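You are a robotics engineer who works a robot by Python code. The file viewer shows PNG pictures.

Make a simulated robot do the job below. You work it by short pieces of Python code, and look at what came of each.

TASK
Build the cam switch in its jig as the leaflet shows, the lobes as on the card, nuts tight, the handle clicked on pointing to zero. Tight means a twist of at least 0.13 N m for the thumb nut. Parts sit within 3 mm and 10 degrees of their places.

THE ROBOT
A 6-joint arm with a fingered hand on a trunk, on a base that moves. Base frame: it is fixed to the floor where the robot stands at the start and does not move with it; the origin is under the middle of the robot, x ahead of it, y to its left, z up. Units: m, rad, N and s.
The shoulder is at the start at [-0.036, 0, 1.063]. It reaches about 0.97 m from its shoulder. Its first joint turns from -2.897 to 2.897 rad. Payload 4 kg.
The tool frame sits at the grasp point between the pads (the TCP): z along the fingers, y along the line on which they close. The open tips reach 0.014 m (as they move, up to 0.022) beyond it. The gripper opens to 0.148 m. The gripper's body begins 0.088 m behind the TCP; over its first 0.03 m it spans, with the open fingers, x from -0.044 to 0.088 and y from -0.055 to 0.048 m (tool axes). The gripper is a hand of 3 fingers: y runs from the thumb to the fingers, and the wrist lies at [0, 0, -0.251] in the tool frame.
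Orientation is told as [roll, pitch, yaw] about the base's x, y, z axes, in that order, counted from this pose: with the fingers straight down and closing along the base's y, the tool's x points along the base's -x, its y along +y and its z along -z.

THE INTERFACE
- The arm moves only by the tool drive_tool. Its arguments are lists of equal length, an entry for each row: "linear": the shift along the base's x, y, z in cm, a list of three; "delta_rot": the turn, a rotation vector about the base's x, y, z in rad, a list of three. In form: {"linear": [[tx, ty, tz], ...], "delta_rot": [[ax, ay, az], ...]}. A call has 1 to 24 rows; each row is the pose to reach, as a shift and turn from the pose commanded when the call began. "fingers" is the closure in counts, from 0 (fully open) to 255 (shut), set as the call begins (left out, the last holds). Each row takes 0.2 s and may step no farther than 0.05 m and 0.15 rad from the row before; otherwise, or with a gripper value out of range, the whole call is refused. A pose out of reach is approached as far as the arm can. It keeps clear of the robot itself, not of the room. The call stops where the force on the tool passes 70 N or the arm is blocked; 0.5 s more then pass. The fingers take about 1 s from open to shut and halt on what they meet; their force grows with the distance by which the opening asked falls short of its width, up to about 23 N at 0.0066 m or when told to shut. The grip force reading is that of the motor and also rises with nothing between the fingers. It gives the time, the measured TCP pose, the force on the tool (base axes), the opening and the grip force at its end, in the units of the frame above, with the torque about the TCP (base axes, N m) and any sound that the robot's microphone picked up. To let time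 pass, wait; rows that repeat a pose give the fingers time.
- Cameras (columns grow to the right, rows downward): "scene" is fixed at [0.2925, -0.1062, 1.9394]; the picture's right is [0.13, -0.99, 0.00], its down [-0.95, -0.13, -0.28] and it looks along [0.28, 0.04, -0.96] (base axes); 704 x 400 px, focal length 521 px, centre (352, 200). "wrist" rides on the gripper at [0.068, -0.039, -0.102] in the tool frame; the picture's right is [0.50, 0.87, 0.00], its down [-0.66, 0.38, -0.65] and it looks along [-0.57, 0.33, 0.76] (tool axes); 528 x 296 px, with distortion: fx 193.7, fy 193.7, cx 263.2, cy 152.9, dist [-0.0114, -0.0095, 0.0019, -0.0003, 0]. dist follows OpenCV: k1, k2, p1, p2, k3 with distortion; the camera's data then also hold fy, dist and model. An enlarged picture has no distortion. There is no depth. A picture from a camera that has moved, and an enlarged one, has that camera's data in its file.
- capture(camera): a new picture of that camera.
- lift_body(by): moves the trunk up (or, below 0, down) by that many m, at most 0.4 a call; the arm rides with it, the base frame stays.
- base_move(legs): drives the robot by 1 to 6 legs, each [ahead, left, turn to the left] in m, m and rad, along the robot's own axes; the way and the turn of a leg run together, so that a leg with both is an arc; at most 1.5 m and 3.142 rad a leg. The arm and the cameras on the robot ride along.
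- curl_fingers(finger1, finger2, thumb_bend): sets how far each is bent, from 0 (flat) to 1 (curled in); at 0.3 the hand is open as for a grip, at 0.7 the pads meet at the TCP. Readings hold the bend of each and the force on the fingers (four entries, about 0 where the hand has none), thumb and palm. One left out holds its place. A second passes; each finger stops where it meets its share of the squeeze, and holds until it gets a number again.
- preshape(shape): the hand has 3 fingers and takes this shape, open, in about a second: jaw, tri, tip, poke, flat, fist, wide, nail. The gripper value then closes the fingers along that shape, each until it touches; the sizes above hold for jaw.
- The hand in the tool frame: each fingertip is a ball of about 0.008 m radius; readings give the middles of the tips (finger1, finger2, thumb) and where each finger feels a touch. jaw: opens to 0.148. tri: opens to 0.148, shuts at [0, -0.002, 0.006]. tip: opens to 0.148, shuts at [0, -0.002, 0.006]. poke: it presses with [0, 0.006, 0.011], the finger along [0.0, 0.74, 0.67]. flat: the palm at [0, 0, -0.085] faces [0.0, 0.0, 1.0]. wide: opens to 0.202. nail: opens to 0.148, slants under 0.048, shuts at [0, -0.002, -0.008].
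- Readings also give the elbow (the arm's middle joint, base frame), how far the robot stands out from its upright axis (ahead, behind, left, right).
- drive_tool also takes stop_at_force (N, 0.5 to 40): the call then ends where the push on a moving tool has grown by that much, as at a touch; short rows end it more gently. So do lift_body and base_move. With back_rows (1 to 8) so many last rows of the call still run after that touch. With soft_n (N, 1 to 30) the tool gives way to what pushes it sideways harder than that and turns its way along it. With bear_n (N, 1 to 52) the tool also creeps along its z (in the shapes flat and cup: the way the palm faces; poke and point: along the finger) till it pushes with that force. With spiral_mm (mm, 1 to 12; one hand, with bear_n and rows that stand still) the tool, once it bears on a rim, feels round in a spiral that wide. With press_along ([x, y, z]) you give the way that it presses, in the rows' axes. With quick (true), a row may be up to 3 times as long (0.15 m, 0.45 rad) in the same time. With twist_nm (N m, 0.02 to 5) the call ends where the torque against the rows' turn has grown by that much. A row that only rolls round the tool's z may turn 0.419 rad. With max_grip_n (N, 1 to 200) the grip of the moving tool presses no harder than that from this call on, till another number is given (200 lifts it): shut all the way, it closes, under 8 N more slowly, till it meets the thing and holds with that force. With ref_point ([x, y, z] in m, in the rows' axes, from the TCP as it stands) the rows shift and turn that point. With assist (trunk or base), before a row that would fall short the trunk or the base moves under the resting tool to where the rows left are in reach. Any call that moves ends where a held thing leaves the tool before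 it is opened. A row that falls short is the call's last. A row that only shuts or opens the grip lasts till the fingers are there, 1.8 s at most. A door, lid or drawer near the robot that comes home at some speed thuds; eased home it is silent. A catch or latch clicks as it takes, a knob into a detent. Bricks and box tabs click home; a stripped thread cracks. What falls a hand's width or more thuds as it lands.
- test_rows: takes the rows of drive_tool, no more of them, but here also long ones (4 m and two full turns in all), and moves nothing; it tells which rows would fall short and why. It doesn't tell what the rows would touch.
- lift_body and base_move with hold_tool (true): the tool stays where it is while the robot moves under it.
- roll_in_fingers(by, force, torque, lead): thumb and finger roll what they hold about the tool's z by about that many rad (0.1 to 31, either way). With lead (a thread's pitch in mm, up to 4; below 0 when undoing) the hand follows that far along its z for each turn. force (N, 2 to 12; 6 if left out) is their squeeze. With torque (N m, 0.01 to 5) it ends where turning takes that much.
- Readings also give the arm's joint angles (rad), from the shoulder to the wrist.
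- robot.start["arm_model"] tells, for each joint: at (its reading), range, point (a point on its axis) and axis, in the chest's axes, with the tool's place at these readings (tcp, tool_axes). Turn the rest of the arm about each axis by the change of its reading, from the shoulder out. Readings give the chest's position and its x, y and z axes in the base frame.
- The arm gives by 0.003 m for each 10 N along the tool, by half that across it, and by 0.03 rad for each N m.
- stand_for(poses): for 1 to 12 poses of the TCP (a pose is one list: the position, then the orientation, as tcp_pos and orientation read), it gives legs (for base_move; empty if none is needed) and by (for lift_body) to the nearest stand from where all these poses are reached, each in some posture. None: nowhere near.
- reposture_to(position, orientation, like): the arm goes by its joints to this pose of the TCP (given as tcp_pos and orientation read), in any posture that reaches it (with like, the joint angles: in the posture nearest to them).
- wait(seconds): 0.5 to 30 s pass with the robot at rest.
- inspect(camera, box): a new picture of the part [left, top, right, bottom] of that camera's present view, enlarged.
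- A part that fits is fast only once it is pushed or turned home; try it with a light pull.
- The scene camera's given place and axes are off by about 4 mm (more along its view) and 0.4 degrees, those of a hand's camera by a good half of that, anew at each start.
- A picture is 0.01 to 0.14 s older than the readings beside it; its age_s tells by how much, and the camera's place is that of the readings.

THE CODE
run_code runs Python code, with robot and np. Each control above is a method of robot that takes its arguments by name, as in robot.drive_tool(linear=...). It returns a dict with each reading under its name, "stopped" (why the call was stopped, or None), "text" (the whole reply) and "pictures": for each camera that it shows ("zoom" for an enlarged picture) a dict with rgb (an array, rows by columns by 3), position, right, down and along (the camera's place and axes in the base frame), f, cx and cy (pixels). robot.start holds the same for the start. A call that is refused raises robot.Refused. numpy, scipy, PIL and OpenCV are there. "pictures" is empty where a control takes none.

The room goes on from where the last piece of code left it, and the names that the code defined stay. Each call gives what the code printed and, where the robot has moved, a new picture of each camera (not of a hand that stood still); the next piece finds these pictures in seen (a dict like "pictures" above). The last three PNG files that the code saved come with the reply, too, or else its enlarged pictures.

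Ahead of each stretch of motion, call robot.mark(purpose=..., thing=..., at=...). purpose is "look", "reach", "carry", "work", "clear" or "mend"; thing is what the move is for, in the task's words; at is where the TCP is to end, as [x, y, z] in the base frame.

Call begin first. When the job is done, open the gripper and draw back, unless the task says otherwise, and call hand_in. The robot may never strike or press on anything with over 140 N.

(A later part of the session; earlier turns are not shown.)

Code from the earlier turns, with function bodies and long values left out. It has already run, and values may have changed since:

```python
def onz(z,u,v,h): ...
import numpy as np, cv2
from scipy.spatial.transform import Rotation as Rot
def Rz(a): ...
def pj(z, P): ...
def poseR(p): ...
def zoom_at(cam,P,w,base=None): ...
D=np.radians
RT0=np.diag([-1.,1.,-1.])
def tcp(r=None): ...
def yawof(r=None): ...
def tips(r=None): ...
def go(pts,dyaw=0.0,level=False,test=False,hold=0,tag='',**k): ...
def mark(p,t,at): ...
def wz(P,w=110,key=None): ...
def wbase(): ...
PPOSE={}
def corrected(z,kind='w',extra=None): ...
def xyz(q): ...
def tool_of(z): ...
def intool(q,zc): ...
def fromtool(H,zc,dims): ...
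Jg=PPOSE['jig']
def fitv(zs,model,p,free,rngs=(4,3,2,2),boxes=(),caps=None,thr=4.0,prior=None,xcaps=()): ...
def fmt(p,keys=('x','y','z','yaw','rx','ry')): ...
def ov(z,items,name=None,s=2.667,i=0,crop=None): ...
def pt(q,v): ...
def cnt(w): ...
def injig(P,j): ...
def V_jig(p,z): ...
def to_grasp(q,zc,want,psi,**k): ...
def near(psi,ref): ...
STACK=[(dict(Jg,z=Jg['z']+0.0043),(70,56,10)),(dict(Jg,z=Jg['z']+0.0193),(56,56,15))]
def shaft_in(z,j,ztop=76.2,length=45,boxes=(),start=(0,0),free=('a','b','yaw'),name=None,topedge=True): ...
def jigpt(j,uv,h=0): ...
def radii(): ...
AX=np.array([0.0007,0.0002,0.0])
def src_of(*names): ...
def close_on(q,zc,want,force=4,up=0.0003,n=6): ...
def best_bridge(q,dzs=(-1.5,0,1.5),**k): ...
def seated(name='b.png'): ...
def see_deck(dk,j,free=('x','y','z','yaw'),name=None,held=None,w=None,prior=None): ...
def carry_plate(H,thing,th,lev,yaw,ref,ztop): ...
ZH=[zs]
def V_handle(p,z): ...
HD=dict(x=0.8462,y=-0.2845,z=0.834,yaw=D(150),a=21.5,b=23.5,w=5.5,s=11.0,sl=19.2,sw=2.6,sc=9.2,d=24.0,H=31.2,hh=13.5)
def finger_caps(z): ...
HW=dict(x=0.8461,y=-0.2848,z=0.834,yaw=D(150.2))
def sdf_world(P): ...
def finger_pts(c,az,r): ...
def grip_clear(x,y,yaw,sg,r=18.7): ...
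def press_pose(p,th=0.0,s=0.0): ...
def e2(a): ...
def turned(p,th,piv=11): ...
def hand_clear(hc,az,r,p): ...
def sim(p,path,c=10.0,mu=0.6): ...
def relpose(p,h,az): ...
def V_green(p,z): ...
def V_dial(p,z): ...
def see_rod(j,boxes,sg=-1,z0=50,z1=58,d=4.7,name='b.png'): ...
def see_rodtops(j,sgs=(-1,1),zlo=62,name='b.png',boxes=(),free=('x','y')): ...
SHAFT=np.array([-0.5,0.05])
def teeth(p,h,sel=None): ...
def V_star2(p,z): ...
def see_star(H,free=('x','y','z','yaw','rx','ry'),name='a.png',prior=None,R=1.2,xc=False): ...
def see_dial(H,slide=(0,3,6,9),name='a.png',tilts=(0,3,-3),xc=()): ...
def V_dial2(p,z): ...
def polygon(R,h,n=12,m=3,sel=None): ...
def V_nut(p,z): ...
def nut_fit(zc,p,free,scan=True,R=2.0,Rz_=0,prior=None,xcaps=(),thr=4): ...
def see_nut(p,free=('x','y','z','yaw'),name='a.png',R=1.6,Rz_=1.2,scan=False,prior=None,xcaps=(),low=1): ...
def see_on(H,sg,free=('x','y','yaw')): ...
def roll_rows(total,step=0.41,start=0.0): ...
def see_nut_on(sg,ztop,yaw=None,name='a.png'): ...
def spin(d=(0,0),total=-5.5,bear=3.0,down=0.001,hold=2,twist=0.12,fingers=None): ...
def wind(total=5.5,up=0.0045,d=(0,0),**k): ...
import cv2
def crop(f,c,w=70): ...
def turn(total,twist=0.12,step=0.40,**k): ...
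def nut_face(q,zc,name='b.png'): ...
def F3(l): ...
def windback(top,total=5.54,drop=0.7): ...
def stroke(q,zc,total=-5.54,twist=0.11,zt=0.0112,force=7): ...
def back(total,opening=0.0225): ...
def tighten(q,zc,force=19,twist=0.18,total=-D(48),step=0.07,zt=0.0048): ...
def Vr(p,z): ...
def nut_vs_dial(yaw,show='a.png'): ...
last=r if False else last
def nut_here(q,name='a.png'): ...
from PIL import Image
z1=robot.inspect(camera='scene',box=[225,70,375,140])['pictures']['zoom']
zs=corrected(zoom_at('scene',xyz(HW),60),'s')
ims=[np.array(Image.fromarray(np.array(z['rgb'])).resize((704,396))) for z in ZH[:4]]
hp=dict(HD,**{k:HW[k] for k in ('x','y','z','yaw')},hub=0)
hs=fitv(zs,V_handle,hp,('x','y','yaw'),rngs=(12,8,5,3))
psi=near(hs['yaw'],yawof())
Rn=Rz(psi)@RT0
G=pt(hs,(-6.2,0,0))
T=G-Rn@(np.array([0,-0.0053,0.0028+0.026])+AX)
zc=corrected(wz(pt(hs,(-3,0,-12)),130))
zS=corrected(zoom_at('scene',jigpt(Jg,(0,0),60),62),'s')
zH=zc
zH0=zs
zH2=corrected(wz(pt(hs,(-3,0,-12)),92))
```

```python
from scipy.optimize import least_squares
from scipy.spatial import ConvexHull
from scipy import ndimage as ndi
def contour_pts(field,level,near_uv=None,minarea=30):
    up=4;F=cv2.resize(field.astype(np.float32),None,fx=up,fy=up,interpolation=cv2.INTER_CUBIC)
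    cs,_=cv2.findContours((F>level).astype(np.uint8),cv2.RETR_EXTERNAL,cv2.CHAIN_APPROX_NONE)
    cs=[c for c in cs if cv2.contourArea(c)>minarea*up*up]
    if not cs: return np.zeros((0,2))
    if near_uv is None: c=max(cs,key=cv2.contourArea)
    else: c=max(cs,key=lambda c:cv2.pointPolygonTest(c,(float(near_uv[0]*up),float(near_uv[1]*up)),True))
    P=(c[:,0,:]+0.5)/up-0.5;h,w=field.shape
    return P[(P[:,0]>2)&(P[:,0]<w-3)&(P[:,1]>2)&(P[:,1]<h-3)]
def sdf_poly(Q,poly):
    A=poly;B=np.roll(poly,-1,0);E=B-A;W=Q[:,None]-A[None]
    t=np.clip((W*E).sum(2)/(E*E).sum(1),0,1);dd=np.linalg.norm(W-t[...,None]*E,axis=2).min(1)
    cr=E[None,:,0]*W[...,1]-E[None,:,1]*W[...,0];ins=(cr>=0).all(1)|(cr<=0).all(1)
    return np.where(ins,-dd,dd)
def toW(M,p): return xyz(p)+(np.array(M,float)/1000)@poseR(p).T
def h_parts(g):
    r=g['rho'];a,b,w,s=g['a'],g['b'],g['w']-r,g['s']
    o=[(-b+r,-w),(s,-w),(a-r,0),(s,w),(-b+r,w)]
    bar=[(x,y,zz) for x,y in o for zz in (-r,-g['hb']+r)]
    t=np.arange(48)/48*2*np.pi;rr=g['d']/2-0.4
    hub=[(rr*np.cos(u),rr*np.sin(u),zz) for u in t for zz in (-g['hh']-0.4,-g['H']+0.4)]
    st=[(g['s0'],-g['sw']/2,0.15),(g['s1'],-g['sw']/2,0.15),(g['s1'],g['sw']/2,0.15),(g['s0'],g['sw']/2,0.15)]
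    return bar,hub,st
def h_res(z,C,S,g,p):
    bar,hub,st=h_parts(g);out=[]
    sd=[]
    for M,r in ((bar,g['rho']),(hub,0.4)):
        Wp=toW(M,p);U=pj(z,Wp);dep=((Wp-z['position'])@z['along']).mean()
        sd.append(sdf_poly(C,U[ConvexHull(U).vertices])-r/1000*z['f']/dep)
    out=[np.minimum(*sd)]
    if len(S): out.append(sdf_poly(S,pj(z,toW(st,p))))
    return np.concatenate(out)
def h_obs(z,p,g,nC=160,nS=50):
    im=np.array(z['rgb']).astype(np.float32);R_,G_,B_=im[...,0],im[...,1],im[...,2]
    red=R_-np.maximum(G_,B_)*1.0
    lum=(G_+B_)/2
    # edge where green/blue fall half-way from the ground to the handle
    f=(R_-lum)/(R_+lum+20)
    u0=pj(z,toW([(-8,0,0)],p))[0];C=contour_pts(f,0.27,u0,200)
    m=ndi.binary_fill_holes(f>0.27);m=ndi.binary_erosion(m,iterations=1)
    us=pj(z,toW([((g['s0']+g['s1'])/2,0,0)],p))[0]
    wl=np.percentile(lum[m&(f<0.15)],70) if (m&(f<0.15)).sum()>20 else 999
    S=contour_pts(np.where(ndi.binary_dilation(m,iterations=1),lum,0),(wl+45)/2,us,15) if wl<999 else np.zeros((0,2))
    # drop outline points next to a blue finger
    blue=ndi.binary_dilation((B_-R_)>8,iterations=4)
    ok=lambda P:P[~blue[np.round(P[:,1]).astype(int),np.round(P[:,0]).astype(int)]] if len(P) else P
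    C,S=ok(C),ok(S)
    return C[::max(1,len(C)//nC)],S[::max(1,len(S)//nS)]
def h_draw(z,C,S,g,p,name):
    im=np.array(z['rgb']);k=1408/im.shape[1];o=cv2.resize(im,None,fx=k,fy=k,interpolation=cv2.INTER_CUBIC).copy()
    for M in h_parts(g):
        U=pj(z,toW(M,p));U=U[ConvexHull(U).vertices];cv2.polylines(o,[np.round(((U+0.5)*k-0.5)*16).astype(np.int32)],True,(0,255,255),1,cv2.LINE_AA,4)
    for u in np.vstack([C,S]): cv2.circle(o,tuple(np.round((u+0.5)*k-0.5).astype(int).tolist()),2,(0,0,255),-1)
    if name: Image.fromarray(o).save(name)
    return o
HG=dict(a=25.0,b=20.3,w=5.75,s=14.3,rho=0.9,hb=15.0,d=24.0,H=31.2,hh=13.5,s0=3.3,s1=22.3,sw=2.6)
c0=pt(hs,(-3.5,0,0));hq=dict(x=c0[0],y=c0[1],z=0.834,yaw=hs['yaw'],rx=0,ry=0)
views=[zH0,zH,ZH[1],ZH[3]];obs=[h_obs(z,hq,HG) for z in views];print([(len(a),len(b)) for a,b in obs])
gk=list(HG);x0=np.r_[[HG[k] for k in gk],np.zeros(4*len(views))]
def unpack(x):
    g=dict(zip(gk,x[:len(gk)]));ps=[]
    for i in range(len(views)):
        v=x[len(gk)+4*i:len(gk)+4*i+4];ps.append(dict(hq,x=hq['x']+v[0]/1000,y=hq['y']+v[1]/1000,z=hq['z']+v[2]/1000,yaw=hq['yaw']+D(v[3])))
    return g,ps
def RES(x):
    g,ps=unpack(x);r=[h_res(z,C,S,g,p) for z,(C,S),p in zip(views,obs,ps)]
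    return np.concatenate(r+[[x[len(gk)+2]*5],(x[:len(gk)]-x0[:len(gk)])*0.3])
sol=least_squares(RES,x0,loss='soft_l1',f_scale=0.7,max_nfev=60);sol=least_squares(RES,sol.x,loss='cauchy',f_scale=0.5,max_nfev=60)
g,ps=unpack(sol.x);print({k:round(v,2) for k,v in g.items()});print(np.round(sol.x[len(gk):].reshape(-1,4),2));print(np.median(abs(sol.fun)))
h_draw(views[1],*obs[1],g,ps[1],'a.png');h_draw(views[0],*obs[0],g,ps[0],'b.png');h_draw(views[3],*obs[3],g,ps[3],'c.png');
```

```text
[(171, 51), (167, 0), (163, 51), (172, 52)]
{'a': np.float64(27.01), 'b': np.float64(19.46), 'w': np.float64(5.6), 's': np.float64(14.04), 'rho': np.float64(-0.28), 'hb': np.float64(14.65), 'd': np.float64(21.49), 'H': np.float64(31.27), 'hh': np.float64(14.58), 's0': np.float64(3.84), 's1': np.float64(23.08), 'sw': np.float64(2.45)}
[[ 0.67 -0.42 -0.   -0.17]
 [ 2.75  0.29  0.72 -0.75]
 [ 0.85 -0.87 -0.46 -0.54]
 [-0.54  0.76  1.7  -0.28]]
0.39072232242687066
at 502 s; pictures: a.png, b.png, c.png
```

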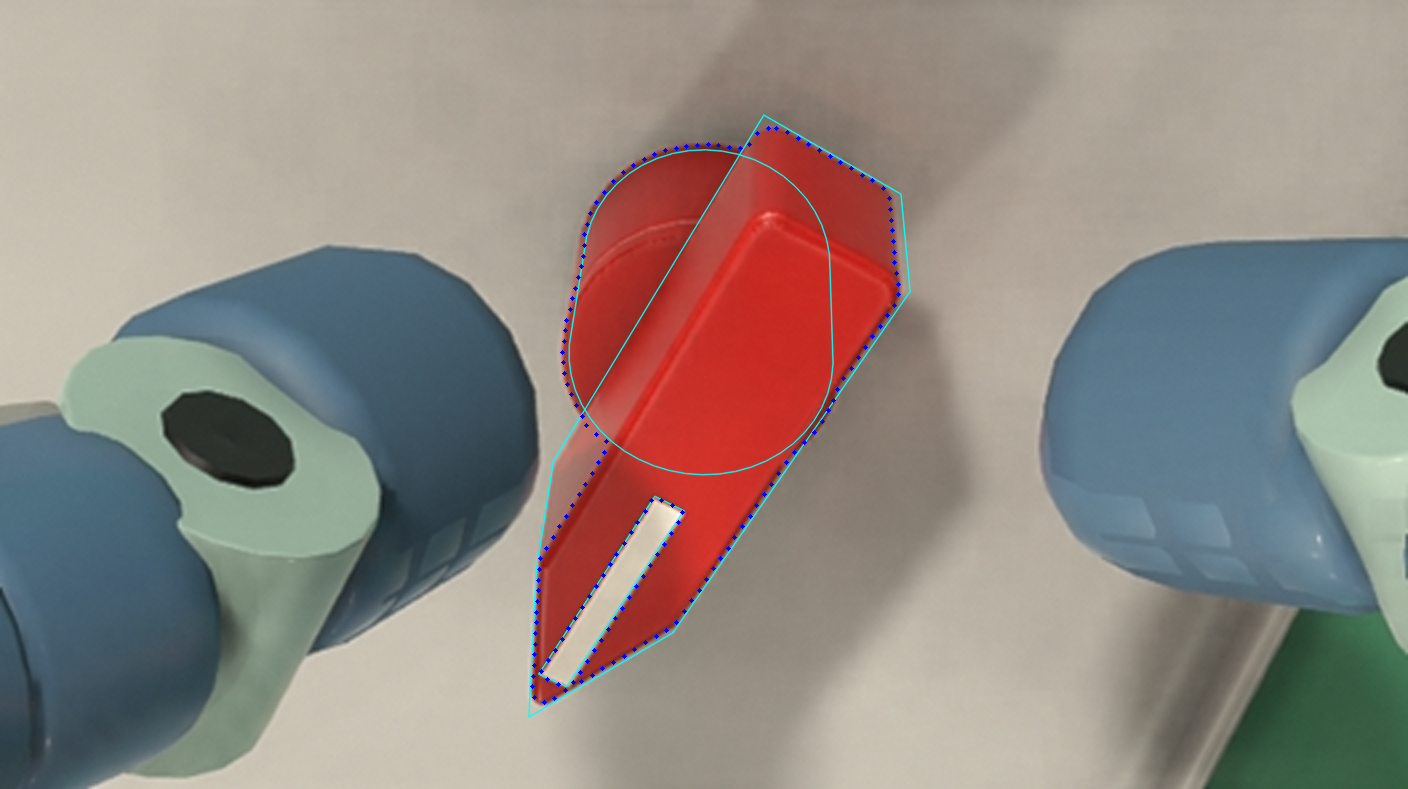

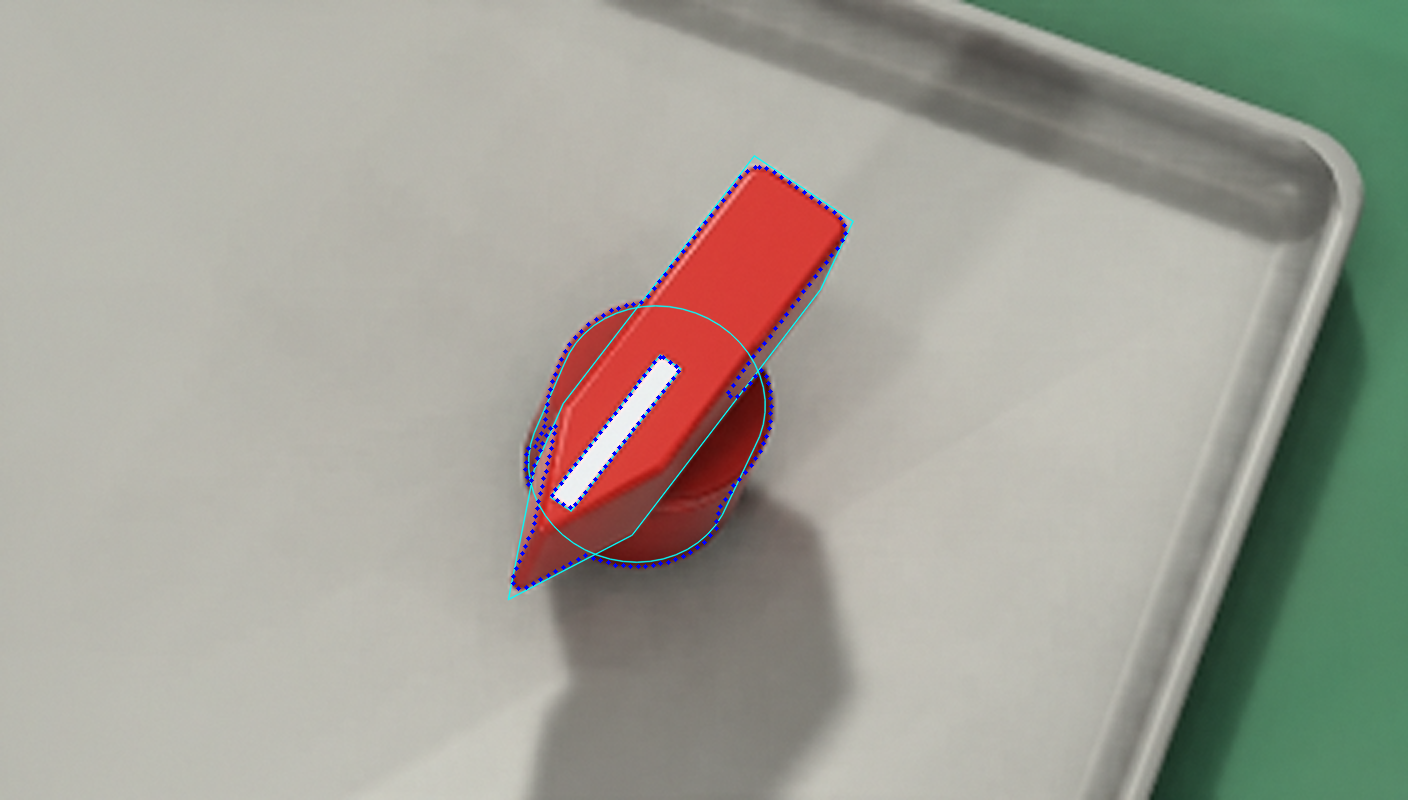

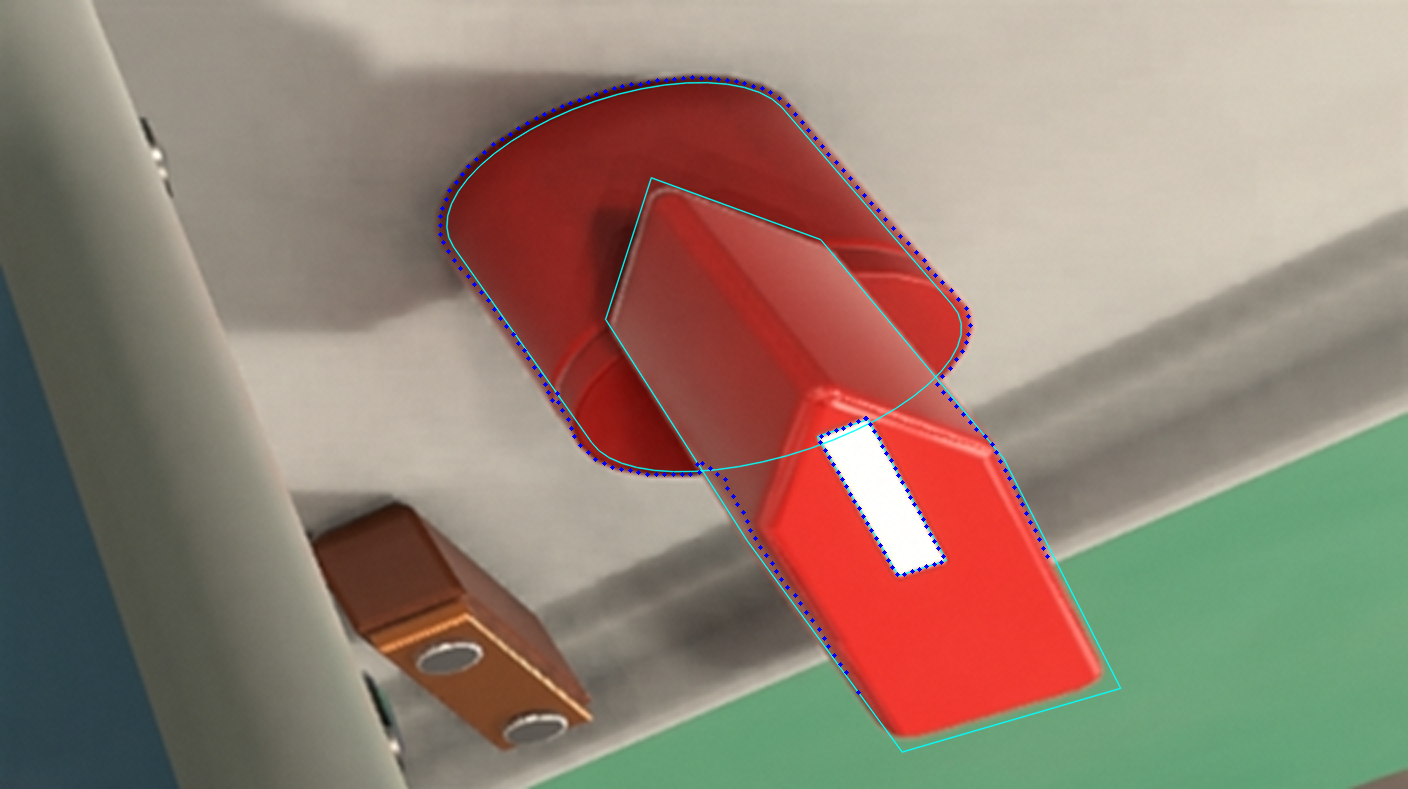

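```python
def h_obs(z,p,g,nC=160,nS=50,lev=0.15):
    im=np.array(z['rgb']).astype(np.float32);R_,G_,B_=im[...,0],im[...,1],im[...,2]
    lum=(G_+B_)/2;f=(R_-np.maximum(G_,B_))/(R_+lum+20)
    # only near the predicted outline
    pm=np.zeros(f.shape,np.uint8)
    for M in h_parts(g)[:2]:
        U=pj(z,toW(M,p));cv2.fillConvexPoly(pm,np.round(U[ConvexHull(U).vertices]).astype(np.int32),1)
    f2=f-np.clip((G_-B_)/(R_+lum+20),0,1)*1.0   # orange and brass fall out
    u0=pj(z,toW([(-8,0,0)],p))[0];C=contour_pts(f2,lev,u0,200)
    dep=(xyz(p)-z['position'])@z['along'];px=z['f']/dep/1000
    sm=np.zeros(f.shape,np.uint8);U=pj(z,toW(h_parts(g)[2],p));cv2.fillConvexPoly(sm,np.round(U).astype(np.int32),1)
    sm=ndi.binary_dilation(sm,iterations=int(2.5*px));wh=sm&(f<0.12)
    S=np.zeros((0,2))
    if wh.sum()>20:
        wl=np.percentile(lum[wh],60);us=U.mean(0)
        S=contour_pts(np.where(sm,lum,0),(wl+45)/2,us,15)
    blue=ndi.binary_dilation((B_-R_)>12,iterations=4)
    ok=lambda P:P[~blue[np.round(P[:,1]).astype(int),np.round(P[:,0]).astype(int)]] if len(P) else P
    C,S=ok(C),ok(S)
    return C[::max(1,len(C)//nC)],S[::max(1,len(S)//nS)]
g['rho']=0.9;g['a']=26.0
obs=[h_obs(z,p,g) for z,p in zip(views,ps)];print([(len(a),len(b)) for a,b in obs])
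x1=sol.x.copy();x1[gk.index('rho')]=0.9;x1[0]=26
def RES(x):
    g,ps=unpack(x);r=[h_res(z,C,S,g,p) for z,(C,S),p in zip(views,obs,ps)]
    return np.concatenate(r+[[x[len(gk)+2]*5,(g['rho']-0.9)*20],(x[:len(gk)]-x1[:len(gk)])*0.3])
sol2=least_squares(RES,x1,loss='soft_l1',f_scale=0.7,max_nfev=60);sol2=least_squares(RES,sol2.x,loss='cauchy',f_scale=0.5,max_nfev=60)
g,ps=unpack(sol2.x);print({k:round(float(v),2) for k,v in g.items()});print(np.round(sol2.x[len(gk):].reshape(-1,4),2));print(np.median(abs(sol2.fun)))
h_draw(views[1],*obs[1],g,ps[1],'a.png');HG=dict(g)
hq1=ps[1];print(intool(hq1,zH)[0]*1000,np.degrees(hq1['yaw']),np.degrees(yawof()))
```

```text
[(161, 51), (162, 51), (164, 51), (169, 52)]
{'a': 27.05, 'b': 19.52, 'w': 5.74, 's': 13.77, 'rho': -0.07, 'hb': 15.06, 'd': 21.8, 'H': 31.39, 'hh': 14.75, 's0': 4.05, 's1': 23.35, 'sw': 2.45}
[[ 0.77 -0.48 -0.   -0.21]
 [ 2.28  0.22 -0.09 -0.45]
 [ 1.08 -1.01 -0.48 -0.52]
 [-0.28  0.58  1.67 -0.38]]
0.25634105817338865
[-4.589  -4.8709 29.0892] 150.2679361975138 150.74519589891958
at 502 s; pictures: a.png
```

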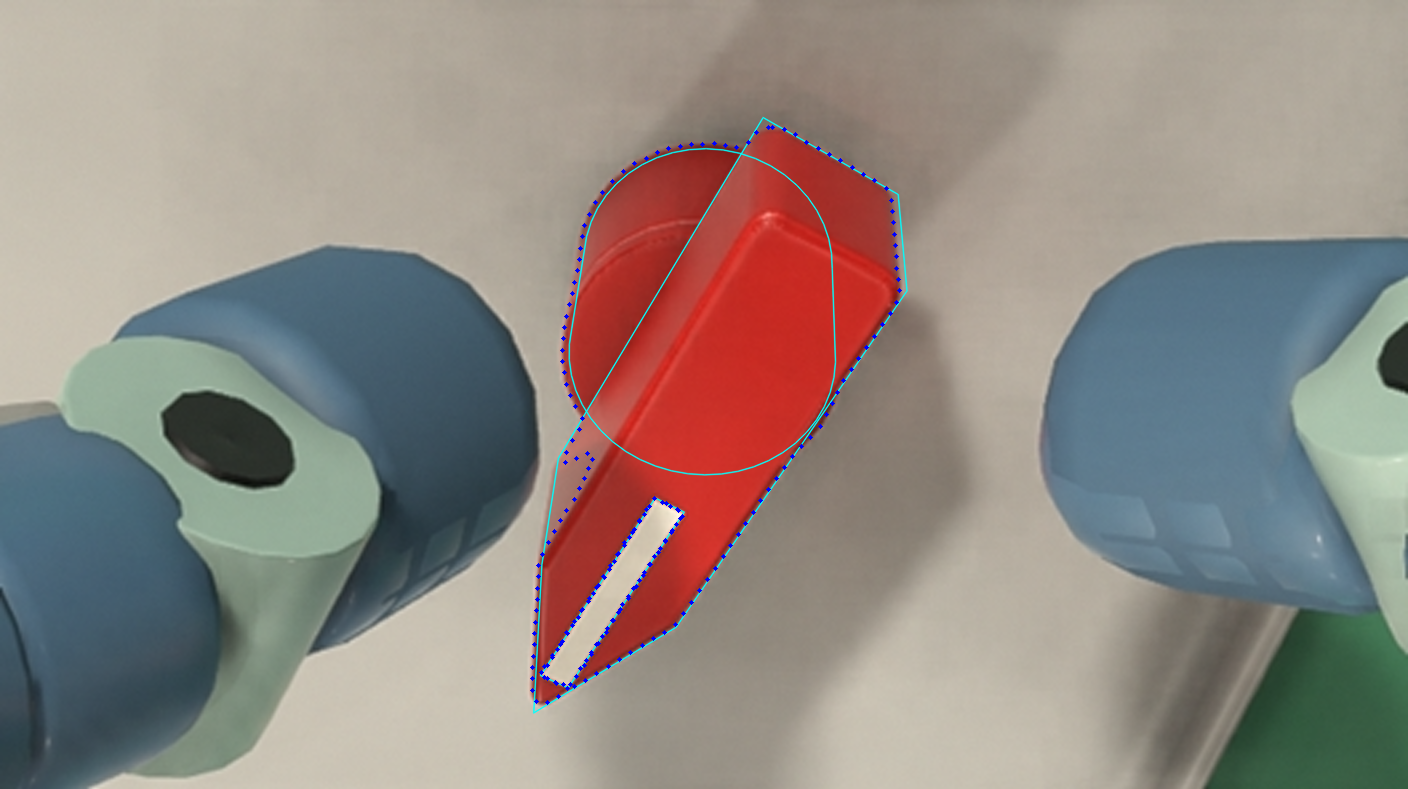

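```python
def see_handle(p,free=('x','y','z','yaw'),w=115,name='a.png',prior=None,it=2,zc=None):
    zc=zc or corrected(wz(pt(p,(2,0,-12)),w));p=dict(p)
    sc={k:(0.001 if k in 'xyz' else D(1)) for k in free};p0=dict(p)
    for i in range(it):
        C,S=h_obs(zc,p,HG)
        def f(x):
            s=dict(p0,**{k:p0[k]+x[i]*sc[k] for i,k in enumerate(free)})
            return np.r_[h_res(zc,C,S,HG,s),[x[i]/(prior or {}).get(k,30) for i,k in enumerate(free)]]
        x=np.array([(p[k]-p0[k])/sc[k] for k in free])
        if i==0: x=least_squares(f,x,loss='soft_l1',f_scale=1.0).x
        so=least_squares(f,x,loss='cauchy',f_scale=0.5);x=so.x
        p=dict(p0,**{k:p0[k]+x[i]*sc[k] for i,k in enumerate(free)})
    J=so.jac;sd=np.sqrt(np.diag(np.linalg.inv(J.T@J)))*0.5
    print('handle',{k:round(float(p[k]*1000 if k in 'xyz' else np.degrees(p[k])),2) for k in ('x','y','z','yaw','rx','ry')},'n',len(C),len(S),'med %.2f'%np.median(abs(so.fun)),'sd',np.round(sd,2),'tool',np.round(intool(p,zc)[0]*1000,2))
    h_draw(zc,C,S,HG,p,name);return p,zc
psi=near(hq1['yaw'],yawof())
Rt,Ot=tool_of(zH);dd=xyz(hq1)-(Rz(psi)@RT0)@(np.array([-0.0028,-0.005,0.002])+AX)-Ot
mark('reach','red handle',tcp()+dd)
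r=to_grasp(hq1,zH,(-0.0028,-0.005,0.002),psi,n=4,front=0.5,stop_at_force=4)
hq,zc=see_handle(hq1)
```

```text
nudge mm [ -2.21   1.2  -27.1 ] deg [ 0.    0.   -0.41]
 t=503.8 stop: None | tcp [0.8496, -0.2907, 0.8357] ori(deg) [  0.06   0.   150.75] F [-1.4, -0.8, -0.3] M [-0.01, 0.02, 0.02] | w 0.0369 gf 0.0 ff [0.0, 0.0, 0.0, 0.1, 0.1, 0.0] J7 1.845
   > joints allow a turn about the tool's z of: [1.047, -4.712]
handle {'x': 852.03, 'y': -286.2, 'z': 833.81, 'yaw': 150.5, 'rx': 0.0, 'ry': 0.0} n 169 51 med 0.29 sd [0.06 0.02 0.09 0.05] tool [-1.11 -4.67  0.78]
at 504 s; pictures: scene, wrist, a.png
```

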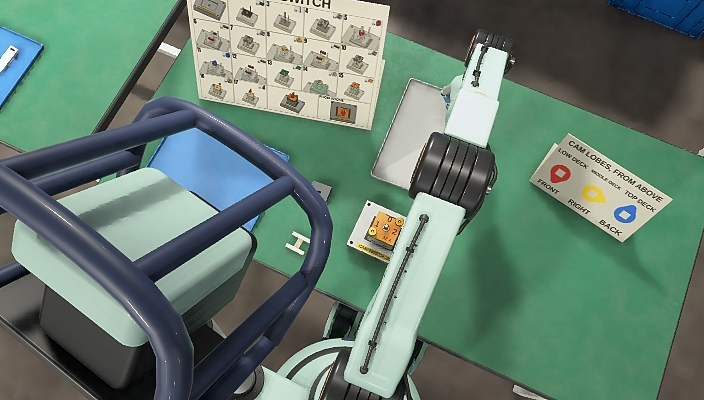

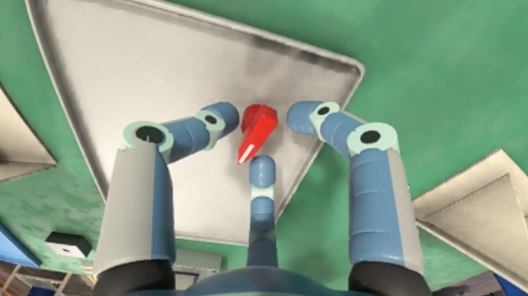

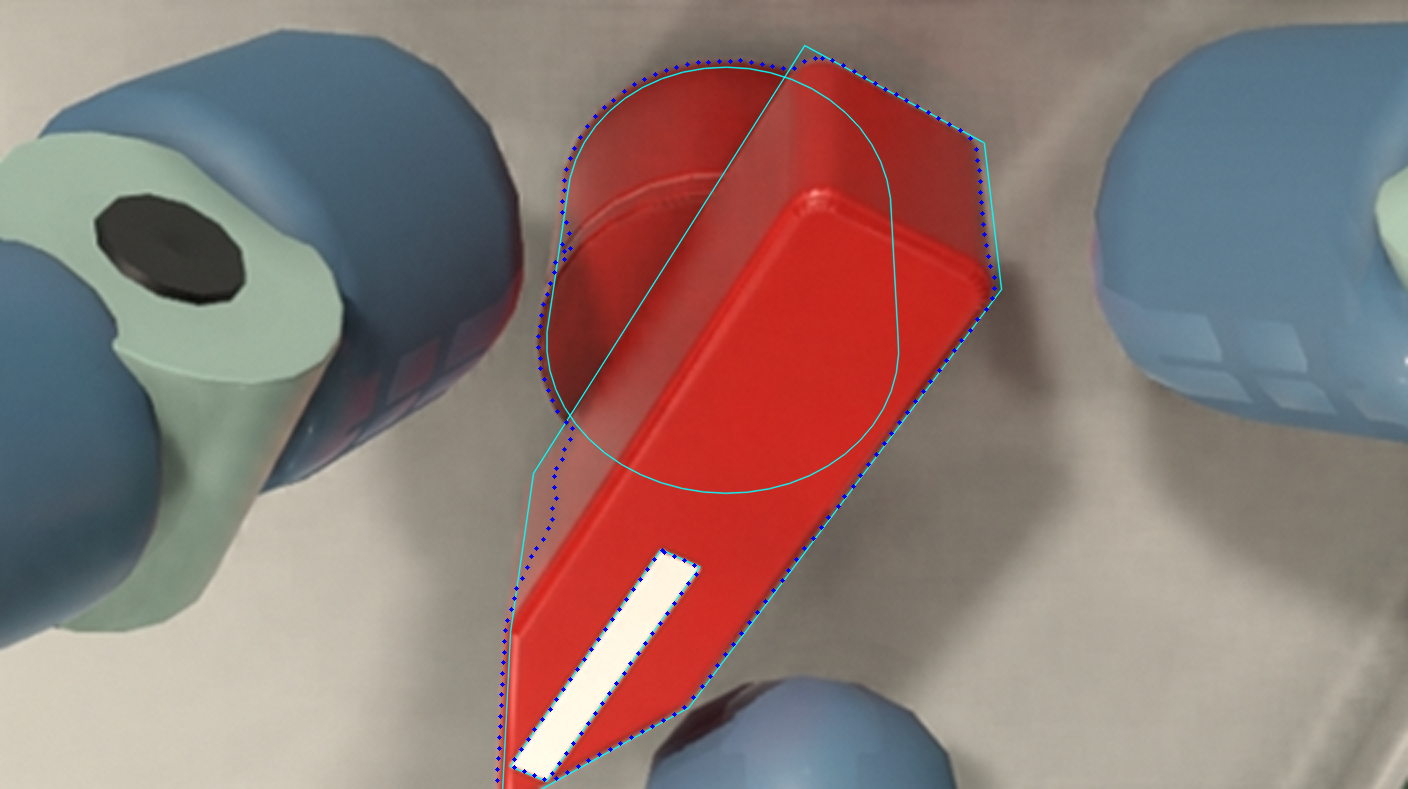

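```python
mark('reach','red handle',tcp())
Hh=close_on(hq,zc,(-0.002,-0.0047,0),force=7,up=0.0007,n=6)
zc=corrected(wz(pt(hq,(2,0,-12)),120))
hq2,zc=see_handle(fromtool(Hh,zc,{}),free=('x','y','z','yaw','rx','ry'),prior={'rx':3,'ry':3,'z':1},zc=zc)
```

```text
shift [0.  0.  0.7]
grip t=505.7 stop: None | tcp [0.8484, -0.2903, 0.8367] ori(deg) [  0.06   0.06 150.75] F [0.3, 0.4, 0.8] M [-0.03, -0.02, -0.02] | w 0.0162 gf 6.9 ff [4.0, 2.9, 0.0, 0.1, 6.8, 0.0] J7 1.845
   > mean force: [0.42, -0.04, 0.07]
   > touch: [[0.0083, 0.0024, 0.0046], [-0.0106, 0.0014, 0.0036], [0.0001, -0.0099, 0.0059]]
   > joints allow a turn about the tool's z of: [1.047, -4.712]
[[  8.    8.    3.7]
 [-11.1   7.6   2.4]
 [ -0.3 -16.    6.3]] [10.9 13.4 16. ]
handle {'x': 851.36, 'y': -285.87, 'z': 836.37, 'yaw': 150.01, 'rx': -4.55, 'ry': 2.94} n 162 53 med 0.83 sd [0.12 0.03 0.18 0.15 0.17 0.13] tool [-1.55 -4.64  0.5 ]
at 506 s; pictures: scene, wrist, a.png
```

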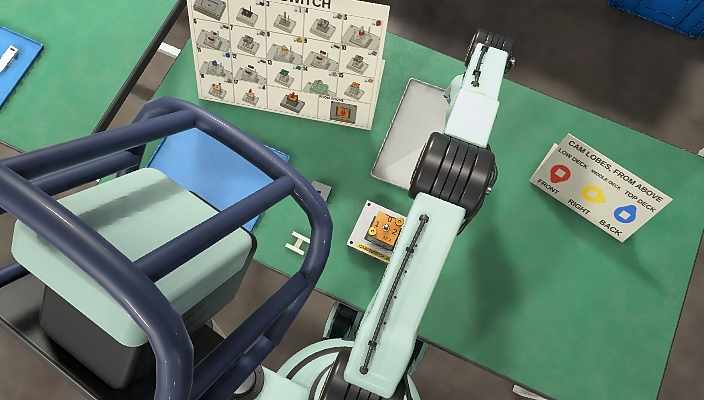

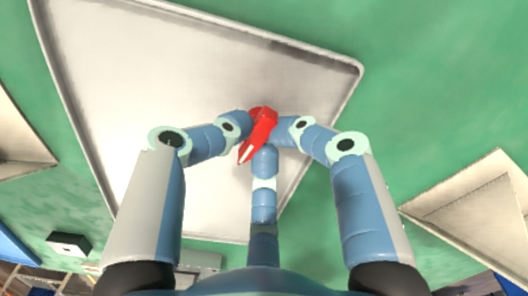

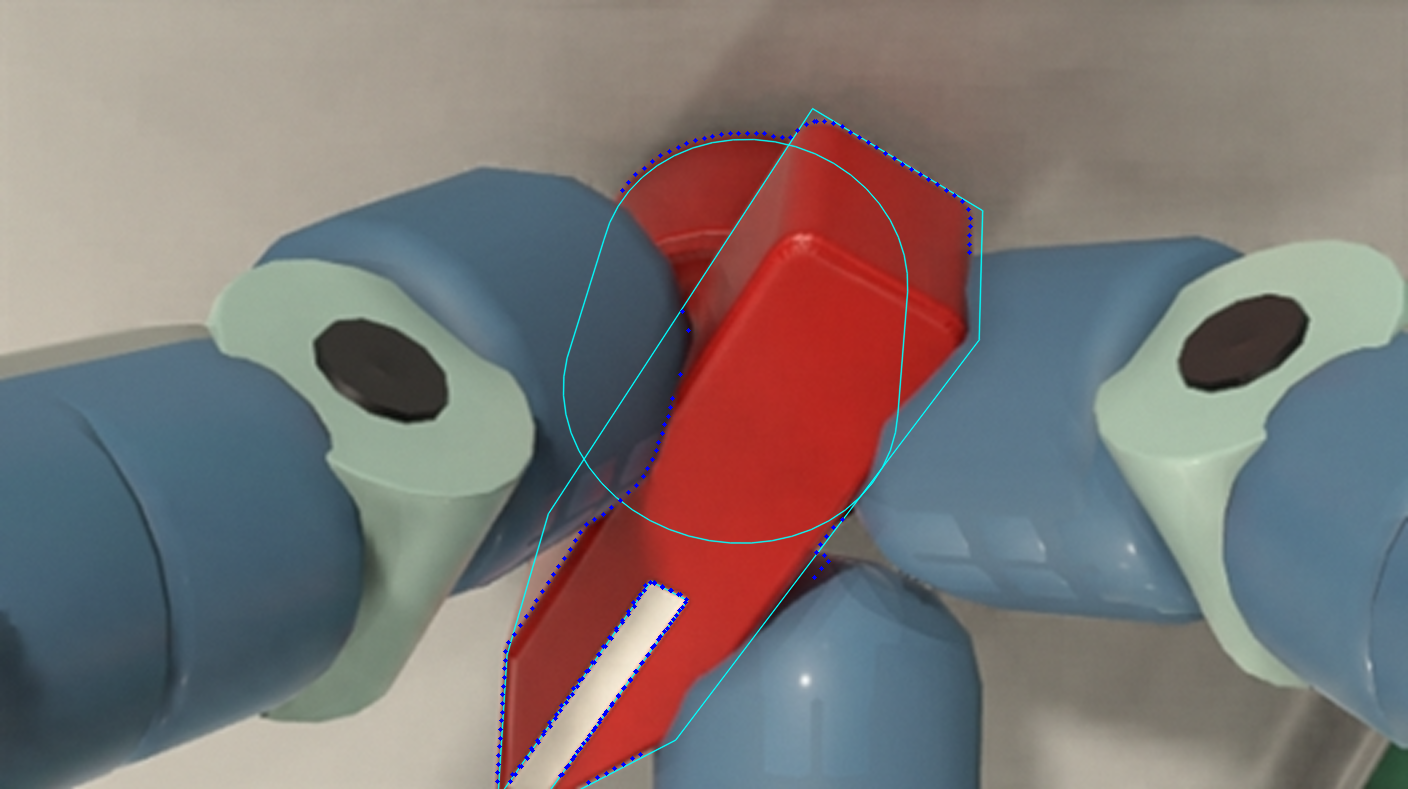

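```python
Hh=intool(hq2,zc)
mark('carry','red handle',[0.545,-0.147,0.965])
p0=tcp()
r=go([p0+[0,0,0.035],p0+[-0.03,0.014,0.075]],dyaw=D(35),level=False,rad=0.03,v=0.016,yspan=(0.3,1.0))
print(tips())
def held(H,w=125,name='a.png',prior={'rx':5,'ry':5,'z':1.5}):
    b=wbase();b=dict(b,tcp=tcp(),ori=np.array(last['orientation']))
    Rt=Rz(yawof())@RT0;P=tcp()+Rt@(H[0]+H[1]@np.array([0.002,0,-0.012]))
    zc=corrected(wz(P,w));p,zc=see_handle(fromtool(H,zc,{}),free=('x','y','z','yaw','rx','ry'),prior=prior,zc=zc,name=name,it=3)
    Hn=intool(p,zc);ax=Hn[1][:,2];print('axis in tool (deg)',np.round(np.degrees([np.arctan2(ax[0],-ax[2]),np.arctan2(ax[1],-ax[2])]),2),'bar',np.round(np.degrees(np.arctan2(Hn[1][1,0],Hn[1][0,0])),2))
    return p,zc,Hn
hq3,zc,Hh=held(Hh)
```

```text
t=508.0 stop: None | tcp [0.8178, -0.2762, 0.9107] ori(deg) [   0.11    0.   -174.58] F [-0.2, -0.8, -1.3] M [0.01, 0.0, 0.0] | w 0.0166 gf 7.1 ff [4.1, 2.8, 0.1, 0.0, 6.9, 0.0] J7 1.251
   > touch: [[0.0071, 0.0017, 0.0053], [-0.0111, 0.0023, 0.0041], [0.0002, -0.011, 0.0047]]
   > joints allow a turn about the tool's z of: [1.745, -4.189]
[[  8.    8.    3.7]
 [-11.1   7.6   2.4]
 [ -0.3 -16.    6.3]]
handle {'x': 817.2, 'y': -272.8, 'z': 911.83, 'yaw': -175.13, 'rx': -5.97, 'ry': -0.16} n 181 54 med 0.21 sd [0.06 0.06 0.14 0.12 0.1  0.13] tool [-1.24 -5.02 -0.51]
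axis in tool (deg) [ 0.38 -5.83] bar -179.35
at 508 s; pictures: scene, wrist, a.png
```

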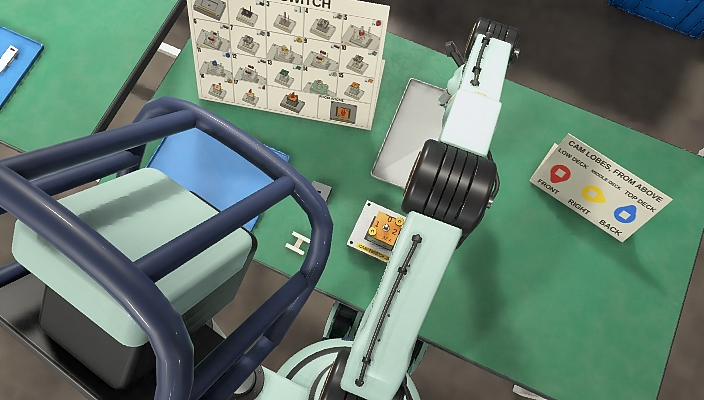

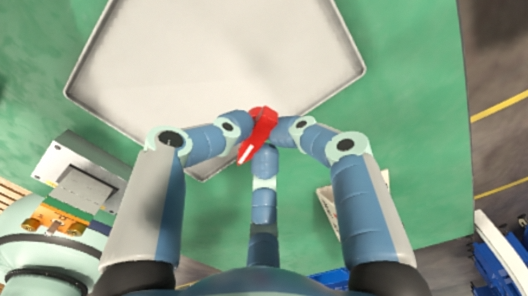

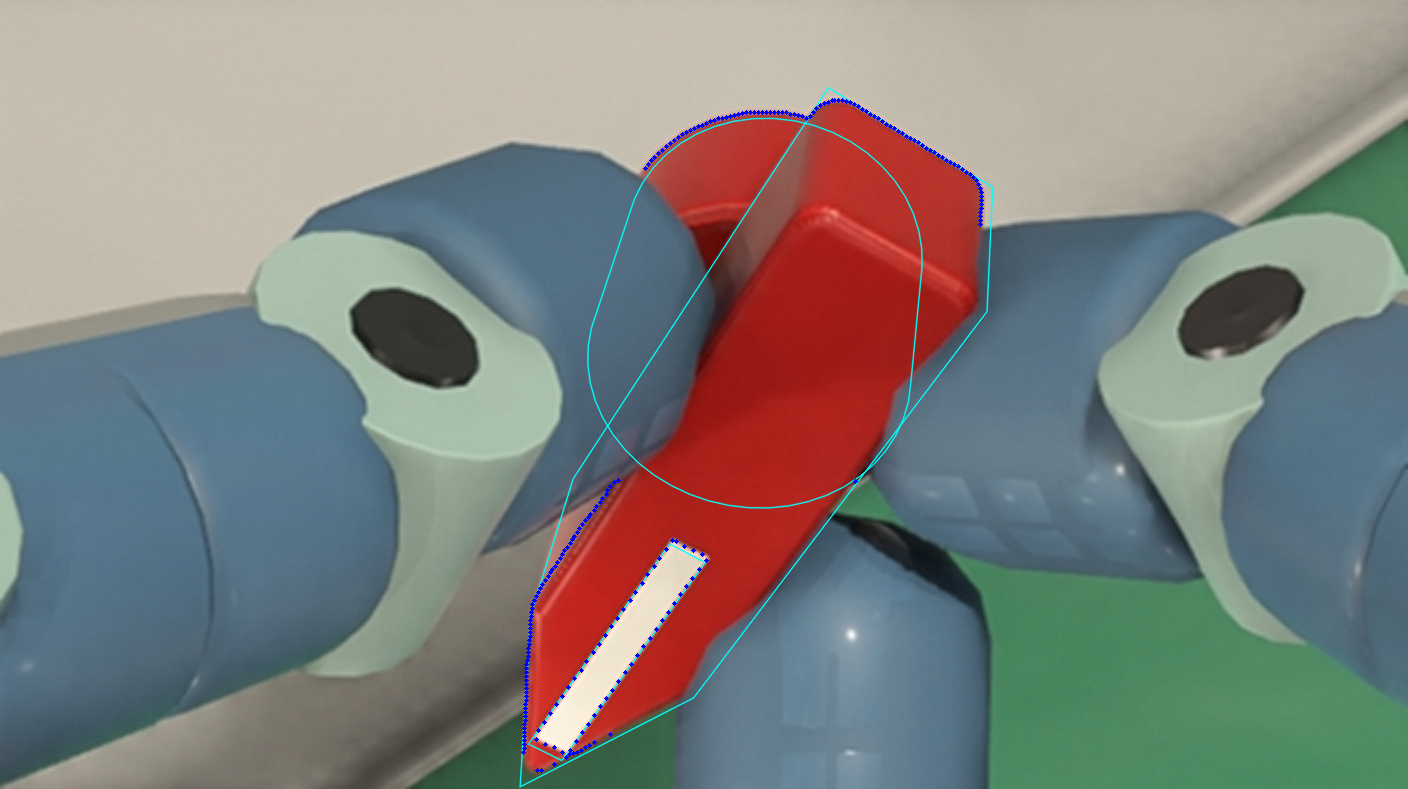

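```python
zSw=corrected(zoom_at('scene',jigpt(Jg,(0,0),30),90),'s')
js=fitv(zSw,V_jig,Jg,('x','y','yaw'),rngs=(6,4,3,2),boxes=STACK);print(fmt(js))
zS=corrected(zoom_at('scene',jigpt(Jg,(0,0),70),60),'s')
c=jigpt(js,(0,0),63.2);qds=fitv(zS,V_dial,dict(PPOSE['dial'],x=c[0],y=c[1],z=c[2],yaw=js['yaw']),('x','y','yaw'),rngs=(12,8,5,3,2));print(fmt(qds),injig(xyz(qds),js))
sh=shaft_in(zS,js,ztop=79,length=14,start=SHAFT,name='a.png')
```

```text
x=0.54333 y=-0.14724 z=0.82439 yaw=-106.91d n=139/147 med=0.19 sd=[0.03 0.02 0.04]
x=0.54233 y=-0.14741 z=0.88759 yaw=-107.00d n=123/149 med=0.40 sd=[0.03 0.02 0.07] [ 0.45 -0.91 63.2 ]
shaft a=-0.05 b=0.96 t=-1.25 n=46/66 med=0.29 sd=[0.02 0.05 0.35]
at 508 s; pictures: a.png
```

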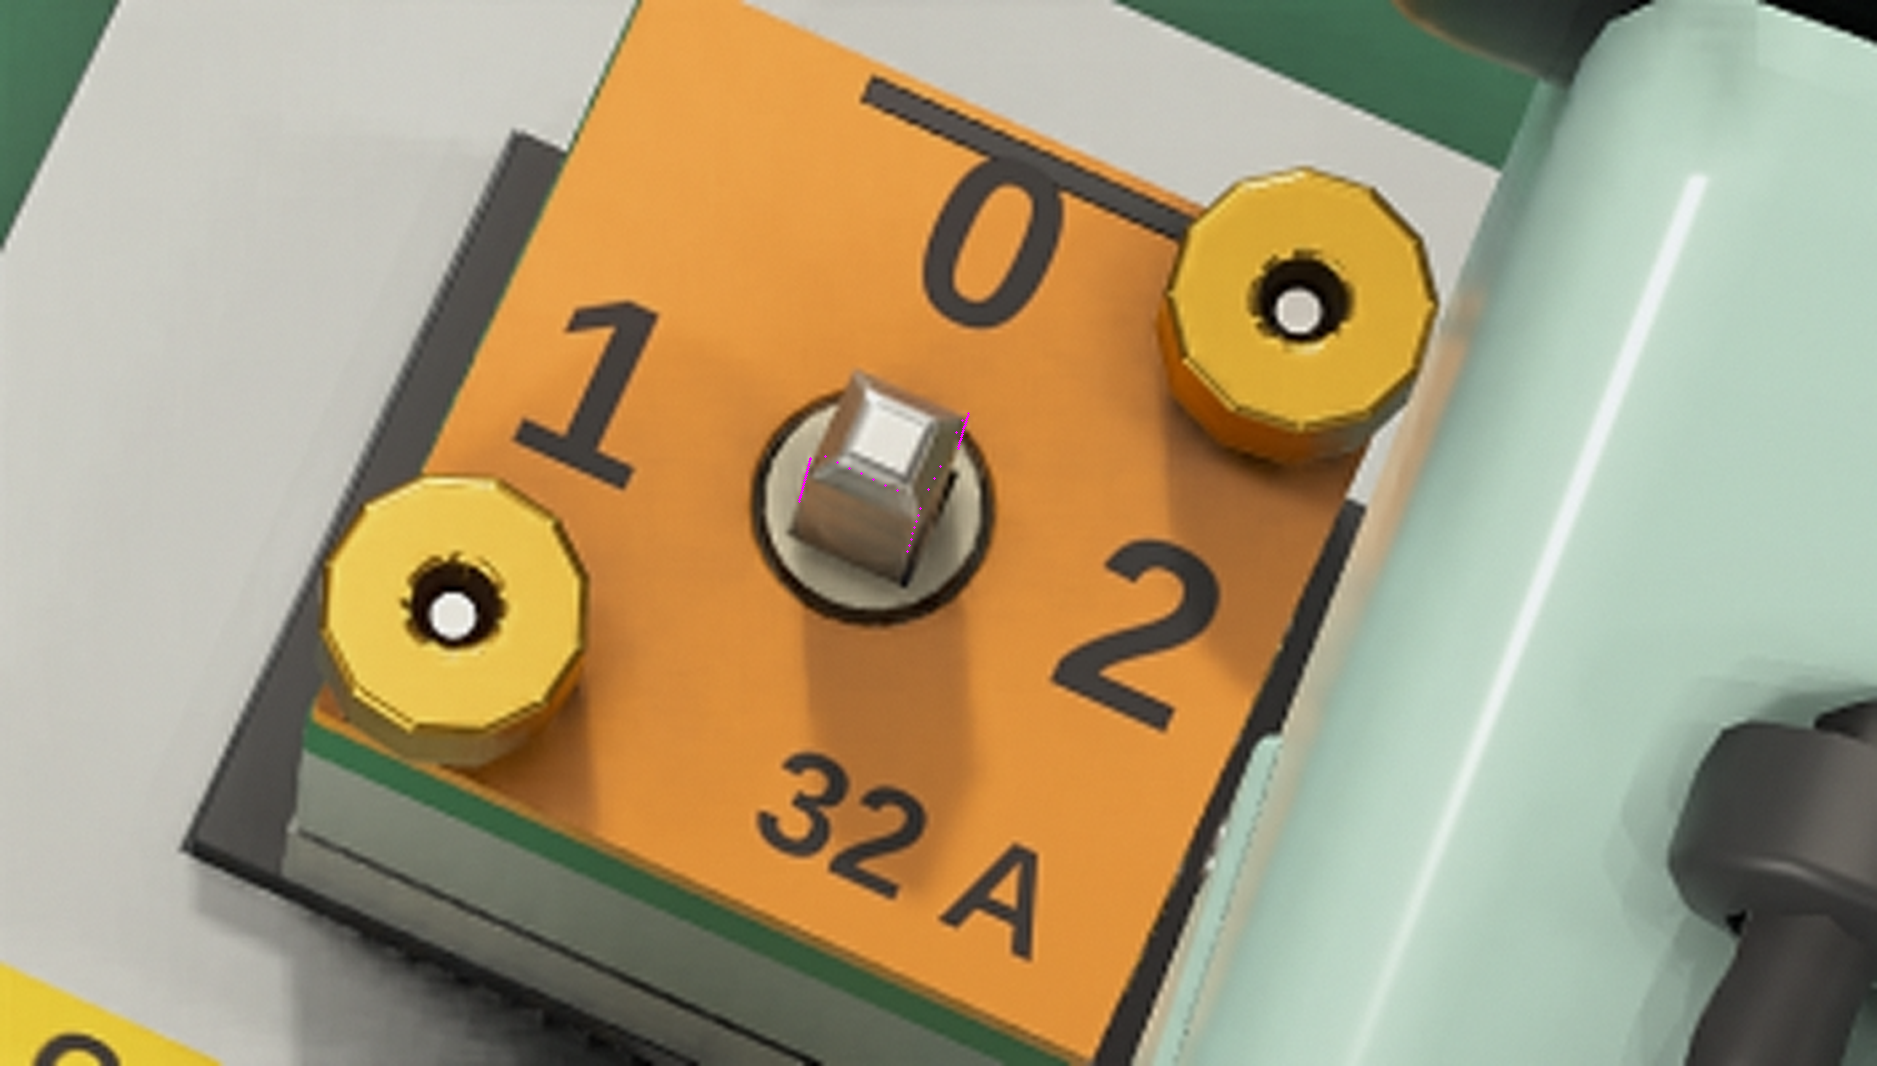

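```python
k=1877/np.array(zS['rgb']).shape[1]
def J(u,v,h): return injig(onz(zS,(u+0.5)/k-0.5,(v+0.5)/k-0.5,js['z']+h/1000),js)
cs=np.array([J(u,v,79) for u,v in [(857,372),(968,416),(920,510),(808,470)]]);print(np.round(cs,2),cs.mean(0))
print('top',J(888,432,82),'hole',J(874,505,63.2),'foot corners',J(790,533,63.2),J(903,584,63.2))
SH=cs.mean(0)[:2]
def carry_rows(H,P,yaw,pts,n=23,rspan=(0.0,0.96)):
    """rows that bring the held part upright, with its top centre at P and that yaw; pts: way points of the TCP before the end"""
    Rt=Rot.from_euler('xyz',last['orientation']).as_matrix()@RT0
    Rn=Rz(yaw)@H[1].T;T=np.array(P)-Rn@H[0];Rel=Rn@Rt.T
    th=np.arctan2(Rel[1,0]-Rel[0,1],Rel[0,0]+Rel[1,1]);tl=Rot.from_matrix(Rel@Rz(th).T).as_rotvec()
    W=np.array([tcp()]+list(pts)+[T])
    from scipy.special import comb
    m=len(W)-1;u=np.linspace(0,1,400);B=sum(comb(m,i)*(u**i*(1-u)**(m-i))[:,None]*W[i] for i in range(m+1))
    s=np.r_[0,np.cumsum(np.linalg.norm(np.diff(B,axis=0),axis=1))];s/=s[-1]
    t=np.arange(1,n+1)/n;e=t-np.sin(2*np.pi*t)/(2*np.pi)*0.6
    Pp=np.c_[[np.interp(e,s,B[:,i]) for i in range(3)]].T
    f=np.clip((t-rspan[0])/(rspan[1]-rspan[0]),0,1)
    rv=[Rot.from_matrix(Rot.from_rotvec(tl*a).as_matrix()@Rz(th*a)).as_rotvec() for a in f]
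    return [F3((p-tcp())*100) for p in Pp],[F3(v) for v in rv],T,th,tl
Pt=jigpt(Jg,SH,82+12+HG['H'])+[0,0,0.001];yh=Jg['yaw']+np.pi/2
lin,rot,T,th,tl=carry_rows(Hh,Pt,yh,[[0.76,-0.25,0.975],[0.60,-0.165,0.985]])
print(T,np.degrees(th),np.degrees(tl));print(np.round(np.array(lin)/100+tcp(),3)[[3,8,12,16,19,22]])
print(robot.test_rows(linear=lin,delta_rot=rot)['text'][:400])
```

```text
[[-3.57  3.12 79.  ]
 [ 4.19  3.45 79.  ]
 [ 3.87 -3.62 79.  ]
 [-3.83 -4.22 79.  ]] [ 0.165  -0.3175 79.    ]
top [-0.01 -0.45 82.  ] hole [ 0.46 -0.75 63.2 ] foot corners [-3.82 -4.82 63.2 ] [ 4.34 -4.85 63.2 ]
[ 0.5432 -0.1421  0.9498] 158.3763950977059 [-5.6025  2.0265 -0.    ]
[[ 0.797 -0.267  0.928]
 [ 0.733 -0.235  0.957]
 [ 0.656 -0.196  0.969]
 [ 0.589 -0.163  0.966]
 [ 0.56  -0.149  0.958]
 [ 0.543 -0.142  0.95 ]]
every row is in reach
fingertips at the last pose, as now bent (base frame): [[0.538, -0.133, 0.946], [0.556, -0.139, 0.947], [0.539, -0.159, 0.946]]
at 508 s; pictures: scene, wrist
```

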